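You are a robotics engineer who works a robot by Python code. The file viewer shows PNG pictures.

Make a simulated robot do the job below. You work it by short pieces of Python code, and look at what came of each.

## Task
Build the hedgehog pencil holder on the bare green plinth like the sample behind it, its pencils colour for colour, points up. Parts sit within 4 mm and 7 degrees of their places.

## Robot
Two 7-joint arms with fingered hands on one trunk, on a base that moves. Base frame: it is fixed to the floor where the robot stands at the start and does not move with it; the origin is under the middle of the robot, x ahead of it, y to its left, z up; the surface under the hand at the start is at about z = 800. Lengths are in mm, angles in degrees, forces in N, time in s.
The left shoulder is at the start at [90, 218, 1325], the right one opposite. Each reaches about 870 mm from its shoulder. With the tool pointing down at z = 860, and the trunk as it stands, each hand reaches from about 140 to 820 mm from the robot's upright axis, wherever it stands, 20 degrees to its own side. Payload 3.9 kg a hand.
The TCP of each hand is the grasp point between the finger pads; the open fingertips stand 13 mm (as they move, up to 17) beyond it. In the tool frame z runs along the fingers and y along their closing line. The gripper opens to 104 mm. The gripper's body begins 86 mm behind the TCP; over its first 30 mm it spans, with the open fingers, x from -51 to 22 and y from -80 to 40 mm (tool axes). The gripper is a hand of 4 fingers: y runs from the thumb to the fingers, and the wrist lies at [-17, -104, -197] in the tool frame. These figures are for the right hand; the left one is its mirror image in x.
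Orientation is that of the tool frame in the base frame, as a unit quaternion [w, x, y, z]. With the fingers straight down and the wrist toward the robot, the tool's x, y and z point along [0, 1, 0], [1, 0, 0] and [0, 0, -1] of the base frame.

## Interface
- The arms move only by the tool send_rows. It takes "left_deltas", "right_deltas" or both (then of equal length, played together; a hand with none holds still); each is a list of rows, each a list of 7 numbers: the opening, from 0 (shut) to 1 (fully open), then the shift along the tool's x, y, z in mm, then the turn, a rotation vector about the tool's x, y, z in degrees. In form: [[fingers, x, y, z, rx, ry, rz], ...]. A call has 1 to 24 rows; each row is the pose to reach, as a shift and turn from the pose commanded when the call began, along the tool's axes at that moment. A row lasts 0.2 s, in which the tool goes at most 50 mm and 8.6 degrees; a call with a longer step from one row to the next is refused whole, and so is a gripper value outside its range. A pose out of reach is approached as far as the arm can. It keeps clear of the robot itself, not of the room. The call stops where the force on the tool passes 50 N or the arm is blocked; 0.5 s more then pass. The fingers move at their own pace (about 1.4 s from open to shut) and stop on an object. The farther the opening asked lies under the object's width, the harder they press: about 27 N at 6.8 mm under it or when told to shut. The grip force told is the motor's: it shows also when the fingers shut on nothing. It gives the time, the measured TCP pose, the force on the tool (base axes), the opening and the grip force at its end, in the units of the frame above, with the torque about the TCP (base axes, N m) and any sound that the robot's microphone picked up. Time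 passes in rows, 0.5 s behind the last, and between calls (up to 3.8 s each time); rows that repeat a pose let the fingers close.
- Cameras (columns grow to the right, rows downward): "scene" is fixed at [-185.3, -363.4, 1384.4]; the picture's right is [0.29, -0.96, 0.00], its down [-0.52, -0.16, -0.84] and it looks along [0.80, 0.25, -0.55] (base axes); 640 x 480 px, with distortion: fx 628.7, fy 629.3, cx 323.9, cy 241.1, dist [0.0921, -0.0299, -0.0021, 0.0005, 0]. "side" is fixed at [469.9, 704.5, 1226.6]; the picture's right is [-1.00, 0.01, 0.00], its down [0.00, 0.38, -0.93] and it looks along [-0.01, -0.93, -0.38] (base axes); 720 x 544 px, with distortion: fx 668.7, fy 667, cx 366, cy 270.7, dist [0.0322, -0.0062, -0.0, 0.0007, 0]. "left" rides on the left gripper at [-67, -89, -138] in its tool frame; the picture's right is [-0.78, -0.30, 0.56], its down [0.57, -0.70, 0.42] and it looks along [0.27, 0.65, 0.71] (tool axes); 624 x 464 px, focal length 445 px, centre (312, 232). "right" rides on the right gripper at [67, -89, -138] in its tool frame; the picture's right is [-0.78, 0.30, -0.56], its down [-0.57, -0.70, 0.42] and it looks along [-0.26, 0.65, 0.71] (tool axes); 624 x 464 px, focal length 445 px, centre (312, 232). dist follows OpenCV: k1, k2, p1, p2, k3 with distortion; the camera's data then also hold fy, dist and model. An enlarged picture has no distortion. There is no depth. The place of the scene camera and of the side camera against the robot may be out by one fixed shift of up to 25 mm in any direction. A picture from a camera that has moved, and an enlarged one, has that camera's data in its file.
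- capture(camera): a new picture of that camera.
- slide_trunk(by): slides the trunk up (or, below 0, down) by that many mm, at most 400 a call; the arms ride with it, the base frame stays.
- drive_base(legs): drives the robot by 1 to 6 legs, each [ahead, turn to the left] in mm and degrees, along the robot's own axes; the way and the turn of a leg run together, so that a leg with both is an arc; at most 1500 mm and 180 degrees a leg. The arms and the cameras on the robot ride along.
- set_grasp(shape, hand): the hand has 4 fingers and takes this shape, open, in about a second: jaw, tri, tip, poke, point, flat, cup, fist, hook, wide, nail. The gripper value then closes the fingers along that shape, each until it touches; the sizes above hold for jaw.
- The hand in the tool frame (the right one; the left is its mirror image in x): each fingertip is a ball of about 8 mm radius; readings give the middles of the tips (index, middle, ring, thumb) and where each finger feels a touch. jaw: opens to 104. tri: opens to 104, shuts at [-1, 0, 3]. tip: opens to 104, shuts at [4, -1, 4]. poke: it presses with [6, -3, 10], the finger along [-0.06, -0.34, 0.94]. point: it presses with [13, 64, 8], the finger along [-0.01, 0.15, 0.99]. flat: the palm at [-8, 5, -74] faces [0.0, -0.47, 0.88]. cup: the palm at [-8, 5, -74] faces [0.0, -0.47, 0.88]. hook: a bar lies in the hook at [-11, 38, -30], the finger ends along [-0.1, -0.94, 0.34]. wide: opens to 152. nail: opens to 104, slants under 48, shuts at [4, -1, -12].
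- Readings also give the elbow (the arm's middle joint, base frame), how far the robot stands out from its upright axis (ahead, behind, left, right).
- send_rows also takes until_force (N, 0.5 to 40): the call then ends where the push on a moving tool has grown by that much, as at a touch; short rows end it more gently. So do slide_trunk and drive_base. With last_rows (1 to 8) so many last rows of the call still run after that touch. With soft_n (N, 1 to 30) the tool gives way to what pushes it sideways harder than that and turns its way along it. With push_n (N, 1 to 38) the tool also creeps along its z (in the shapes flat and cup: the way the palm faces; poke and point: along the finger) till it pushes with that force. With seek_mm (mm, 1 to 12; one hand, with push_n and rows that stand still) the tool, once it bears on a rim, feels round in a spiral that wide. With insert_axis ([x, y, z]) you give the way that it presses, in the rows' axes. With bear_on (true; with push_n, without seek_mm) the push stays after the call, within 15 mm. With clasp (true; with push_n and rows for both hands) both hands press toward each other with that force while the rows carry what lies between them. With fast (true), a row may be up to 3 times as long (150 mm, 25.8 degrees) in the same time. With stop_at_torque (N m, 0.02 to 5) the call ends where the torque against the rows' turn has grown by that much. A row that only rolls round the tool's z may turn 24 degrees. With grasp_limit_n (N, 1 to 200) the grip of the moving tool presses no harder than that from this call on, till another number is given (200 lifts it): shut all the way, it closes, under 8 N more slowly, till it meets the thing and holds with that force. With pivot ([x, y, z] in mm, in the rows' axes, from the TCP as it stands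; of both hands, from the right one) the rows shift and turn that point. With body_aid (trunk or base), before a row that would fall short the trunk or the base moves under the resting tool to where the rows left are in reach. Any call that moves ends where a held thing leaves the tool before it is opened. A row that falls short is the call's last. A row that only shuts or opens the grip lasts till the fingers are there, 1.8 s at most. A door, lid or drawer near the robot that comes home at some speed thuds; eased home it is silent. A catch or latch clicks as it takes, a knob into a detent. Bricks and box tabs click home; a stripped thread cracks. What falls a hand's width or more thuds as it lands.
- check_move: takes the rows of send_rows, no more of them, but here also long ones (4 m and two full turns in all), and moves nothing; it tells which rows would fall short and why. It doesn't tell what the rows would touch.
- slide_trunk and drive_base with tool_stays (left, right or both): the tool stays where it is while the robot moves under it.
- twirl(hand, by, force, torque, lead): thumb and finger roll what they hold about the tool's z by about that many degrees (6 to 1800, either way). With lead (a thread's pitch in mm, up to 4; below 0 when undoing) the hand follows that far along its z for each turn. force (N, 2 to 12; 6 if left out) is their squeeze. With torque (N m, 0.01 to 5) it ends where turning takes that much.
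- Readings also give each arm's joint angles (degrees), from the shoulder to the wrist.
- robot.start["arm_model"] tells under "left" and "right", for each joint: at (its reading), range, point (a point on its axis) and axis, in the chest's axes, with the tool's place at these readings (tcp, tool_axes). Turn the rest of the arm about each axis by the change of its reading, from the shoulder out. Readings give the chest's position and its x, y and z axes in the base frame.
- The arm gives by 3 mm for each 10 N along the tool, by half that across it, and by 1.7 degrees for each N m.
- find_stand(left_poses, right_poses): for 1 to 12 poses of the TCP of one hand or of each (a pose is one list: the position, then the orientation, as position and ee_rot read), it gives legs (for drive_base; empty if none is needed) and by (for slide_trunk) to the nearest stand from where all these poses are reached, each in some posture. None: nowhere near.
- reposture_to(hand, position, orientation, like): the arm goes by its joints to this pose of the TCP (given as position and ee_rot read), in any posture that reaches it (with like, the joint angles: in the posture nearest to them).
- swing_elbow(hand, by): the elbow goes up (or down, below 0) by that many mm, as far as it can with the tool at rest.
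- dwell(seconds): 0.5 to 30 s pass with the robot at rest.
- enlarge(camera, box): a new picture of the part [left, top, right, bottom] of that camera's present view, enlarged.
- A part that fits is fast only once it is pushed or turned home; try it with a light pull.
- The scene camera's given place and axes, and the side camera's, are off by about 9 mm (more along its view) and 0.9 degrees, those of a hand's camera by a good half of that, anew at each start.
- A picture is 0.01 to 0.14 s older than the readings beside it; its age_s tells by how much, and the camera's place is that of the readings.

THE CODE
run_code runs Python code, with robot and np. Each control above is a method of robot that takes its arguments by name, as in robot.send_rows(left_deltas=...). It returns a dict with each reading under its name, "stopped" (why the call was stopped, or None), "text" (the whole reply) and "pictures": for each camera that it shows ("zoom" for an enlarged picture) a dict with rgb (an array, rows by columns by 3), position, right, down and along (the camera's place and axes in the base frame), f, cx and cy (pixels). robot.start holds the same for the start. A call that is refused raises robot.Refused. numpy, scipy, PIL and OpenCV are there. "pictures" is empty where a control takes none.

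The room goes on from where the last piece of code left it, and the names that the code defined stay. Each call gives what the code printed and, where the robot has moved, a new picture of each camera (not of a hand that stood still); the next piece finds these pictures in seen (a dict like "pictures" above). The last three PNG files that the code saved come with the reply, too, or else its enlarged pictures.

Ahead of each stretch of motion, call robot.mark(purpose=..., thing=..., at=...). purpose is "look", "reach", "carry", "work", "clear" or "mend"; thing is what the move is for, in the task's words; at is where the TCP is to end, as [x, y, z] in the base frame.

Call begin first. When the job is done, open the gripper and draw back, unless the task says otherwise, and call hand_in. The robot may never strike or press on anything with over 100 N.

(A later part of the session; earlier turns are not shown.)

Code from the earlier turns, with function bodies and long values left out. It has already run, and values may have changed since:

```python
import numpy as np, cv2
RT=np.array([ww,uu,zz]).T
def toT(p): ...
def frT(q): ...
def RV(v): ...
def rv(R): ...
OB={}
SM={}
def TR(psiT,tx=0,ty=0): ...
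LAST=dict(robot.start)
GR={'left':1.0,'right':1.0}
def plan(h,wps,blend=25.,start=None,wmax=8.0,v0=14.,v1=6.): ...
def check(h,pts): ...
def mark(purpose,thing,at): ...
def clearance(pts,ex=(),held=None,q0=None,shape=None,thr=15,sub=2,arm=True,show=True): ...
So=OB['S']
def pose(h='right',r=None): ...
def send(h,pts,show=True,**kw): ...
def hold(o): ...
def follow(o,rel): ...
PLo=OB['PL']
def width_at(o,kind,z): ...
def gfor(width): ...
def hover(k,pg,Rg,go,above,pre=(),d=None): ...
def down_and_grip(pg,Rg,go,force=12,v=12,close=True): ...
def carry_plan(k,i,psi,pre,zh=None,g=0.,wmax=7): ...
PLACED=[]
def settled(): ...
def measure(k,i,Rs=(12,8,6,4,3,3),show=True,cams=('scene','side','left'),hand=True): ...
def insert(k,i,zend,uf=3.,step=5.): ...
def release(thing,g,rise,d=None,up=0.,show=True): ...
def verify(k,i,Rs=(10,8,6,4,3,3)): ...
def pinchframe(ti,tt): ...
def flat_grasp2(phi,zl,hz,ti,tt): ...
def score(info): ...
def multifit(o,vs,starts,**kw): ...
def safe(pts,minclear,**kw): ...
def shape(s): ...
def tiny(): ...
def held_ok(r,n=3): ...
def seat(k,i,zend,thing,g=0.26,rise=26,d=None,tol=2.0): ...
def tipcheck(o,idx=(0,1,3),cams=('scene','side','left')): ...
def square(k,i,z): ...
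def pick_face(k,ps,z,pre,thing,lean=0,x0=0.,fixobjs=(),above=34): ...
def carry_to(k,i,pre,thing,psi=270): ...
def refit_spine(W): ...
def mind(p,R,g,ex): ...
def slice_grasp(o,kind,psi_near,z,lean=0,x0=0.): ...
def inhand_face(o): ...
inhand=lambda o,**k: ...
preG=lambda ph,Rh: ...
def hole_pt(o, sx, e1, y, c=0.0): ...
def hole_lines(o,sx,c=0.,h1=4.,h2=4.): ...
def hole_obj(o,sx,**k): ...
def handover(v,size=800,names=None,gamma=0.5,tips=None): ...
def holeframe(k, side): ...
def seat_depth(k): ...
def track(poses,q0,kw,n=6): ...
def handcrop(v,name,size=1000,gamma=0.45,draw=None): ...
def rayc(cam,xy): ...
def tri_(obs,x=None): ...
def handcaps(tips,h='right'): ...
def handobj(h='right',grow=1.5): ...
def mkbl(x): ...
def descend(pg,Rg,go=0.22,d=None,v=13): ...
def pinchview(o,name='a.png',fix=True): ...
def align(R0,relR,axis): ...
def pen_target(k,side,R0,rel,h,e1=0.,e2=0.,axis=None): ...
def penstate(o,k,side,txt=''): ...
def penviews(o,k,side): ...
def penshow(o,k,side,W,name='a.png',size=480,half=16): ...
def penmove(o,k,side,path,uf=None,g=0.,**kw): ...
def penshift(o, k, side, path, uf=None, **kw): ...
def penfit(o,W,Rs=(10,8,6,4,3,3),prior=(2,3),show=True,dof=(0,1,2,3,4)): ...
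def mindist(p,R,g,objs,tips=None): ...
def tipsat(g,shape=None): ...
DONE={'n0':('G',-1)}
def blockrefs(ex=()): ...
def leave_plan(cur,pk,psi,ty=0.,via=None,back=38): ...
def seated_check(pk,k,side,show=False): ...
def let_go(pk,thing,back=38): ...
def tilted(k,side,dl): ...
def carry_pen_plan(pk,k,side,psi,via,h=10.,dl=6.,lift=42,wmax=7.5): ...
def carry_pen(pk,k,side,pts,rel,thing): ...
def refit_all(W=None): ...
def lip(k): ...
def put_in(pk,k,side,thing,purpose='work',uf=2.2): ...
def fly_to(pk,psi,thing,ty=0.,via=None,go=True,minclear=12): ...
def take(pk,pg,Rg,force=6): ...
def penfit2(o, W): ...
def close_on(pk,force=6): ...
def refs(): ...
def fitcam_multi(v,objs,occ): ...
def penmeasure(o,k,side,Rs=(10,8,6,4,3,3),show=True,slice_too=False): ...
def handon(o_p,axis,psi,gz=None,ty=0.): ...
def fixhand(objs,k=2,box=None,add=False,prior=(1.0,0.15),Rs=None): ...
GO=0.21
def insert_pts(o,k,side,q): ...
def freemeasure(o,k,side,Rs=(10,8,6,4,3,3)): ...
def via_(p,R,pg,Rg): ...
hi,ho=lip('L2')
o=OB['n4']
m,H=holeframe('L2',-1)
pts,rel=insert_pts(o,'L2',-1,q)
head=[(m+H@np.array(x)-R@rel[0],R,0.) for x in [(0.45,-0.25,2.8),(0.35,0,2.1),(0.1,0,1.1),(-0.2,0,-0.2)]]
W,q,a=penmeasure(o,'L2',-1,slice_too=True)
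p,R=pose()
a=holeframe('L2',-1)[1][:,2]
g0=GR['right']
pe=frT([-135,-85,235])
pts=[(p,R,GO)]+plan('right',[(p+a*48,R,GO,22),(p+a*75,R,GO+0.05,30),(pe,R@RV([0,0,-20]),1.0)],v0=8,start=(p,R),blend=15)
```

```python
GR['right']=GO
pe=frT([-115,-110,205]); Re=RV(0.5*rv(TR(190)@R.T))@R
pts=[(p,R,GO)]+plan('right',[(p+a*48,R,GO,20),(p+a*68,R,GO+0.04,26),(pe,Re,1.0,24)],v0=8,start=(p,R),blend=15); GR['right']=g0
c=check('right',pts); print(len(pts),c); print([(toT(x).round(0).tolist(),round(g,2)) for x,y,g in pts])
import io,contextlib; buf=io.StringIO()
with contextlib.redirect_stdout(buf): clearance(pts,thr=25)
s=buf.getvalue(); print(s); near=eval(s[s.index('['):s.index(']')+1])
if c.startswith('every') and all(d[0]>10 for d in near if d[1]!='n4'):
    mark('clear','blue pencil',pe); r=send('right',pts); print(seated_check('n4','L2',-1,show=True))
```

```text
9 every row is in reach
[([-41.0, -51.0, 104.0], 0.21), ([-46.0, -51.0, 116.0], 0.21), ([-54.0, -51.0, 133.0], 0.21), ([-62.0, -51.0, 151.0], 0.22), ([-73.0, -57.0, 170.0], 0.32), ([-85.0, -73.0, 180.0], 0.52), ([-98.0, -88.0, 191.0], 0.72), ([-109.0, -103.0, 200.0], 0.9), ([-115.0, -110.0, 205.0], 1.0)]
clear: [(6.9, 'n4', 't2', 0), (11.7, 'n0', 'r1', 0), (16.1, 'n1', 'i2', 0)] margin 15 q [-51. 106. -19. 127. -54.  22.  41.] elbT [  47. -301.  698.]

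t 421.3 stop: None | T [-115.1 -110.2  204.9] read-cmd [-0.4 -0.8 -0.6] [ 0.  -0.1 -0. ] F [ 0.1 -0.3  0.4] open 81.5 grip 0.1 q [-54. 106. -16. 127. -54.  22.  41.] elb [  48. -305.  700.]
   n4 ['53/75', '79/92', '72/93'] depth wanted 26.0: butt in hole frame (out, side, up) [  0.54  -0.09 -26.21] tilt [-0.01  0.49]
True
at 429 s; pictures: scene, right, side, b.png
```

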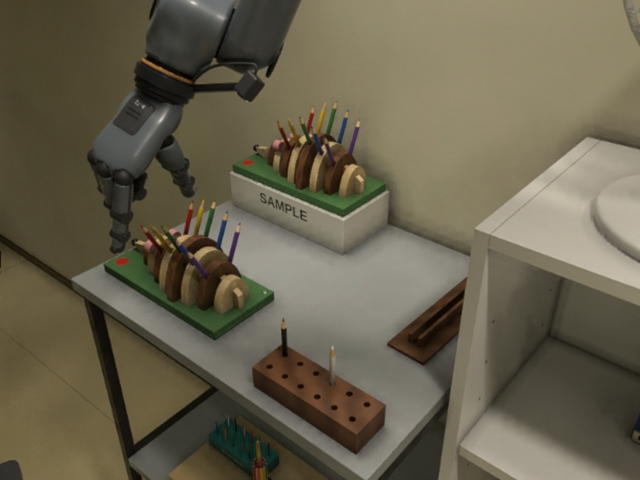

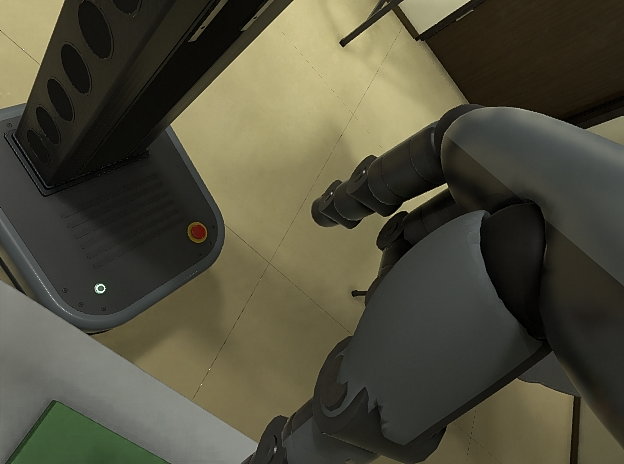

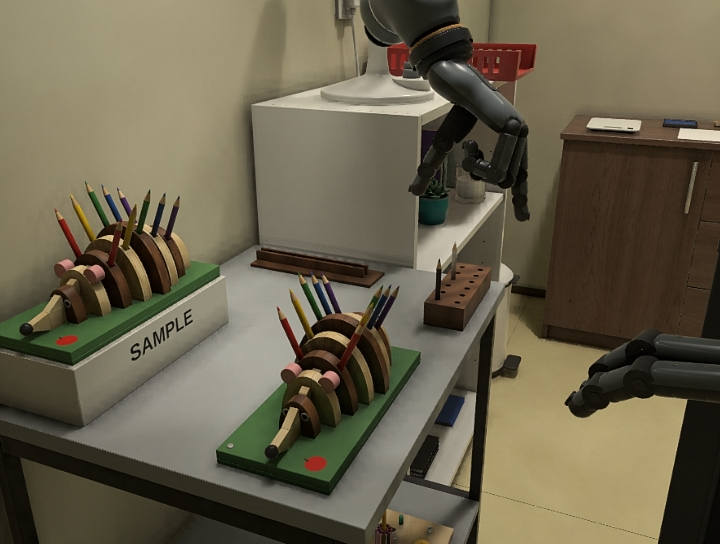

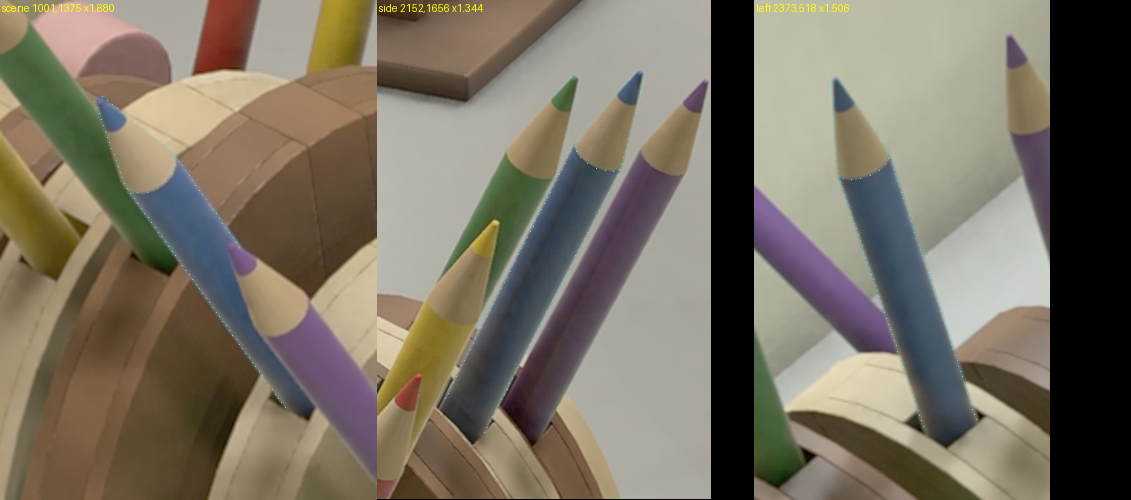

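```python
refit_all()
for pk,(k,side) in DONE.items(): print(pk,k,side,seated_check(pk,k,side))
for k in PLACED+['S']:
    s=OB[k]; Rl=RT.T@s.R; print(k,toT(s.p).round(1),'yaw',round(float(np.degrees(np.arctan2(Rl[1,0],Rl[0,0]))),1),'tilt',np.degrees(Rl[:2,2]).round(1))
print('plinth',toT(PLo.p).round(1), 'S', toT(So.p).round(1))
try:
    for k,s in (SM.items() if isinstance(SM,dict) else enumerate(SM)):
        Rl=RT.T@s.R; print('sample',k,toT(s.p).round(1),round(float(np.degrees(np.arctan2(Rl[1,0],Rl[0,0]))),1))
except Exception as e: print(e,type(SM))
from PIL import Image
ims=[]
for cam,boxes in (('side',[(205,255,435,495),(0,160,230,400)]),('scene',[(95,180,285,340),(220,85,410,245)])):
    row=[]
    for b in boxes:
        z=robot.enlarge(camera=cam,box=list(b))['pictures']['zoom']['rgb']; im=Image.fromarray((255*(np.asarray(z)/255.)**0.75).astype(np.uint8)); im=im.resize((900,int(900*im.height/im.width))); row.append(im)
    S_=Image.new('RGB',(1800,max(i.height for i in row)))
    for i,im in enumerate(row): S_.paste(im,(900*i,0))
    S_.save('fin_%s.png'%cam)
```

```text
moved {'D1': [0.06, 0.16], 'T': [0.02, -0.01], 'L2': [-0.0, 0.19], 'F': [-0.07, 0.11], 'E': [-0.01, 0.07], 'D2': [0.01, 0.14], 'L1': [-0.03, 0.09], 'G': [-0.0, 0.14], 'S': [0.0, -0.01]}
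   n0 ['62/76', '71/80', '66/91'] depth wanted 27.3: butt in hole frame (out, side, up) [ -0.19  -0.33 -27.54] tilt [ 1.25 -0.39]
n0 G -1 True
   f1 ['62/96', '61/95', '60/96'] depth wanted 24.0: butt in hole frame (out, side, up) [  0.5    0.53 -24.31] tilt [ 0.1  -0.68]
f1 D2 -1 True
   n1 ['62/96', '88/96', '74/95'] depth wanted 24.0: butt in hole frame (out, side, up) [ -0.01   0.58 -24.04] tilt [ 1.2  -1.11]
n1 D1 -1 True
   n2 ['83/91', '78/84', '63/66'] depth wanted 26.0: butt in hole frame (out, side, up) [  0.11  -0.42 -26.11] tilt [ 0.71 -0.26]
n2 L2 1 True
   f2 ['73/93', '59/79', '65/93'] depth wanted 26.0: butt in hole frame (out, side, up) [  0.98  -0.43 -26.22] tilt [-0.39  0.14]
f2 L1 -1 True
   n3 ['76/88', '85/93', '72/89'] depth wanted 24.0: butt in hole frame (out, side, up) [  0.24   0.1  -24.25] tilt [0.49 0.33]
n3 D2 1 True
   f5 ['94/95', '79/83', '67/74'] depth wanted 24.0: butt in hole frame (out, side, up) [  0.33  -0.34 -24.12] tilt [ 0.12 -0.93]
f5 D1 1 True
   n5 ['71/85', '78/92', '65/70'] depth wanted 26.0: butt in hole frame (out, side, up) [  0.39  -0.02 -26.21] tilt [0.14 0.02]
n5 L1 1 True
   f4 ['87/90', '83/90', '63/76'] depth wanted 27.3: butt in hole frame (out, side, up) [ -0.55   0.17 -27.46] tilt [ 2.16 -0.35]
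f4 G 1 True
   n4 ['48/76', '80/92', '73/93'] depth wanted 26.0: butt in hole frame (out, side, up) [  0.53   0.14 -26.22] tilt [-0.03  0.49]
n4 L2 -1 True
D1 [  0.2 -77.4   0.5] yaw 0.4 tilt [ 0.1 -0.3]
T [   0.2 -102.8    0.6] yaw 179.8 tilt [0.2 0.2]
L2 [  0.1 -52.3   0.5] yaw 0.3 tilt [ 0.  -0.2]
F [-0.4 72.7  0.6] yaw 179.8 tilt [ 0.8 -0.1]
E [-0.1 47.6  0.8] yaw -0.1 tilt [0. 0.]
D2 [ 0.  22.6  0.6] yaw 0.6 tilt [ 0.  -0.1]
L1 [-0.1 -2.6  0.6] yaw -0.2 tilt [ 0. -0.]
G [  0.4 -27.5   0.6] yaw 1.0 tilt [ 0.1 -0.2]
S [0.2 0.5 0.9] yaw 0.2 tilt [ 0.2 -0. ]
plinth [-0.1  0.5  0.2] S [0.2 0.5 0.9]
sample s0 [286.1  72.5  70.5] 0.2
sample s1 [286.2  47.4  70.6] -0.1
sample s2 [286.2  22.4  70.6] -0.1
sample s3 [286.2  -2.6  70.7] -0.0
sample s4 [286.1 -27.6  70.6] 0.1
sample s5 [286.2 -52.7  70.6] 0.1
sample s6 [286.2 -77.7  70.5] 0.1
sample s7 [ 286.4 -102.8   70.4] 0.0
sample sp [286.3   0.4  70.7] 0.1
sample nr [272.9  22.3 101.9] -0.0
sample ny [273.   -2.8 111.9] 0.0
sample ng [273.1 -27.8 122. ] 0.0
sample nb [272.8 -52.9 111.9] 0.0
sample np_ [272.8 -77.8 101.9] -0.0
sample fr [298.9  22.9 101.8] 0.0
sample fy [299.2  -2.3 111.8] 0.0
sample fg [299.3 -27.4 121.9] 0.0
sample fb [299.5 -52.9 111.7] -0.0
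sample fp [299.6 -78.1 101.7] -0.0
at 535 s; pictures: fin_side.png, fin_scene.png
```

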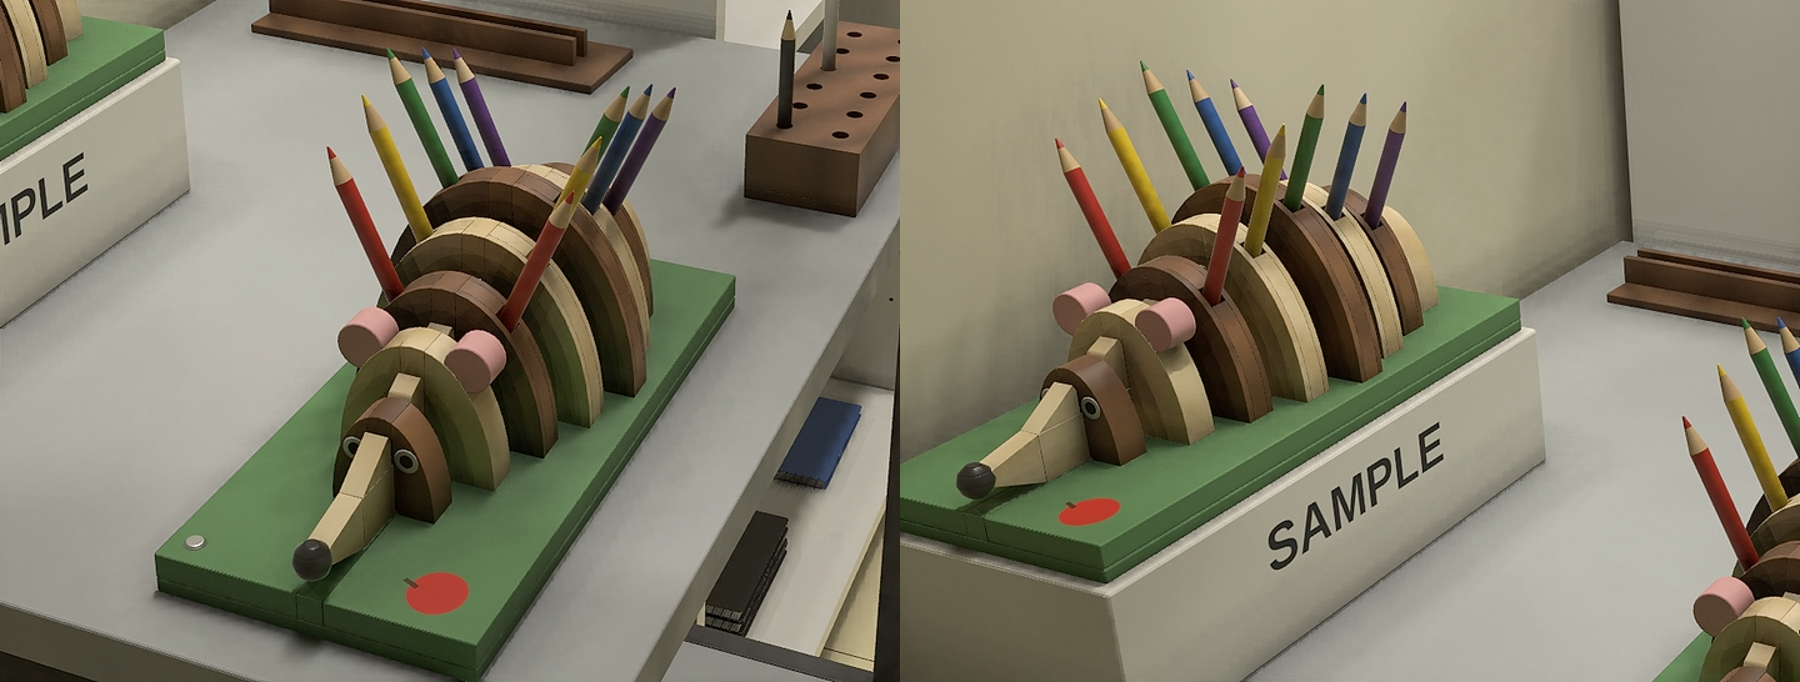

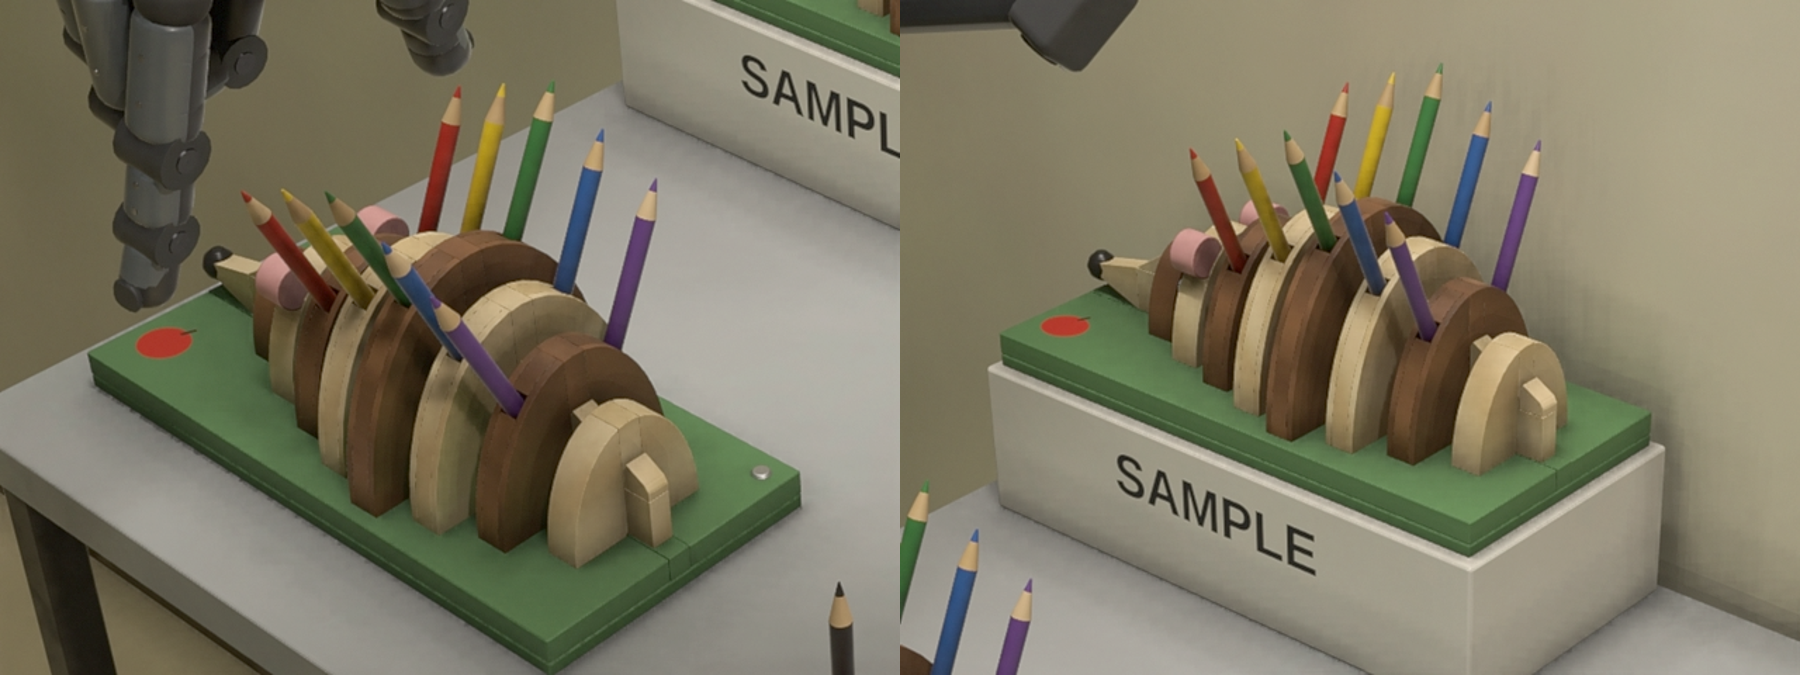

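Request:
hand_in()

```text
Handed in.
```

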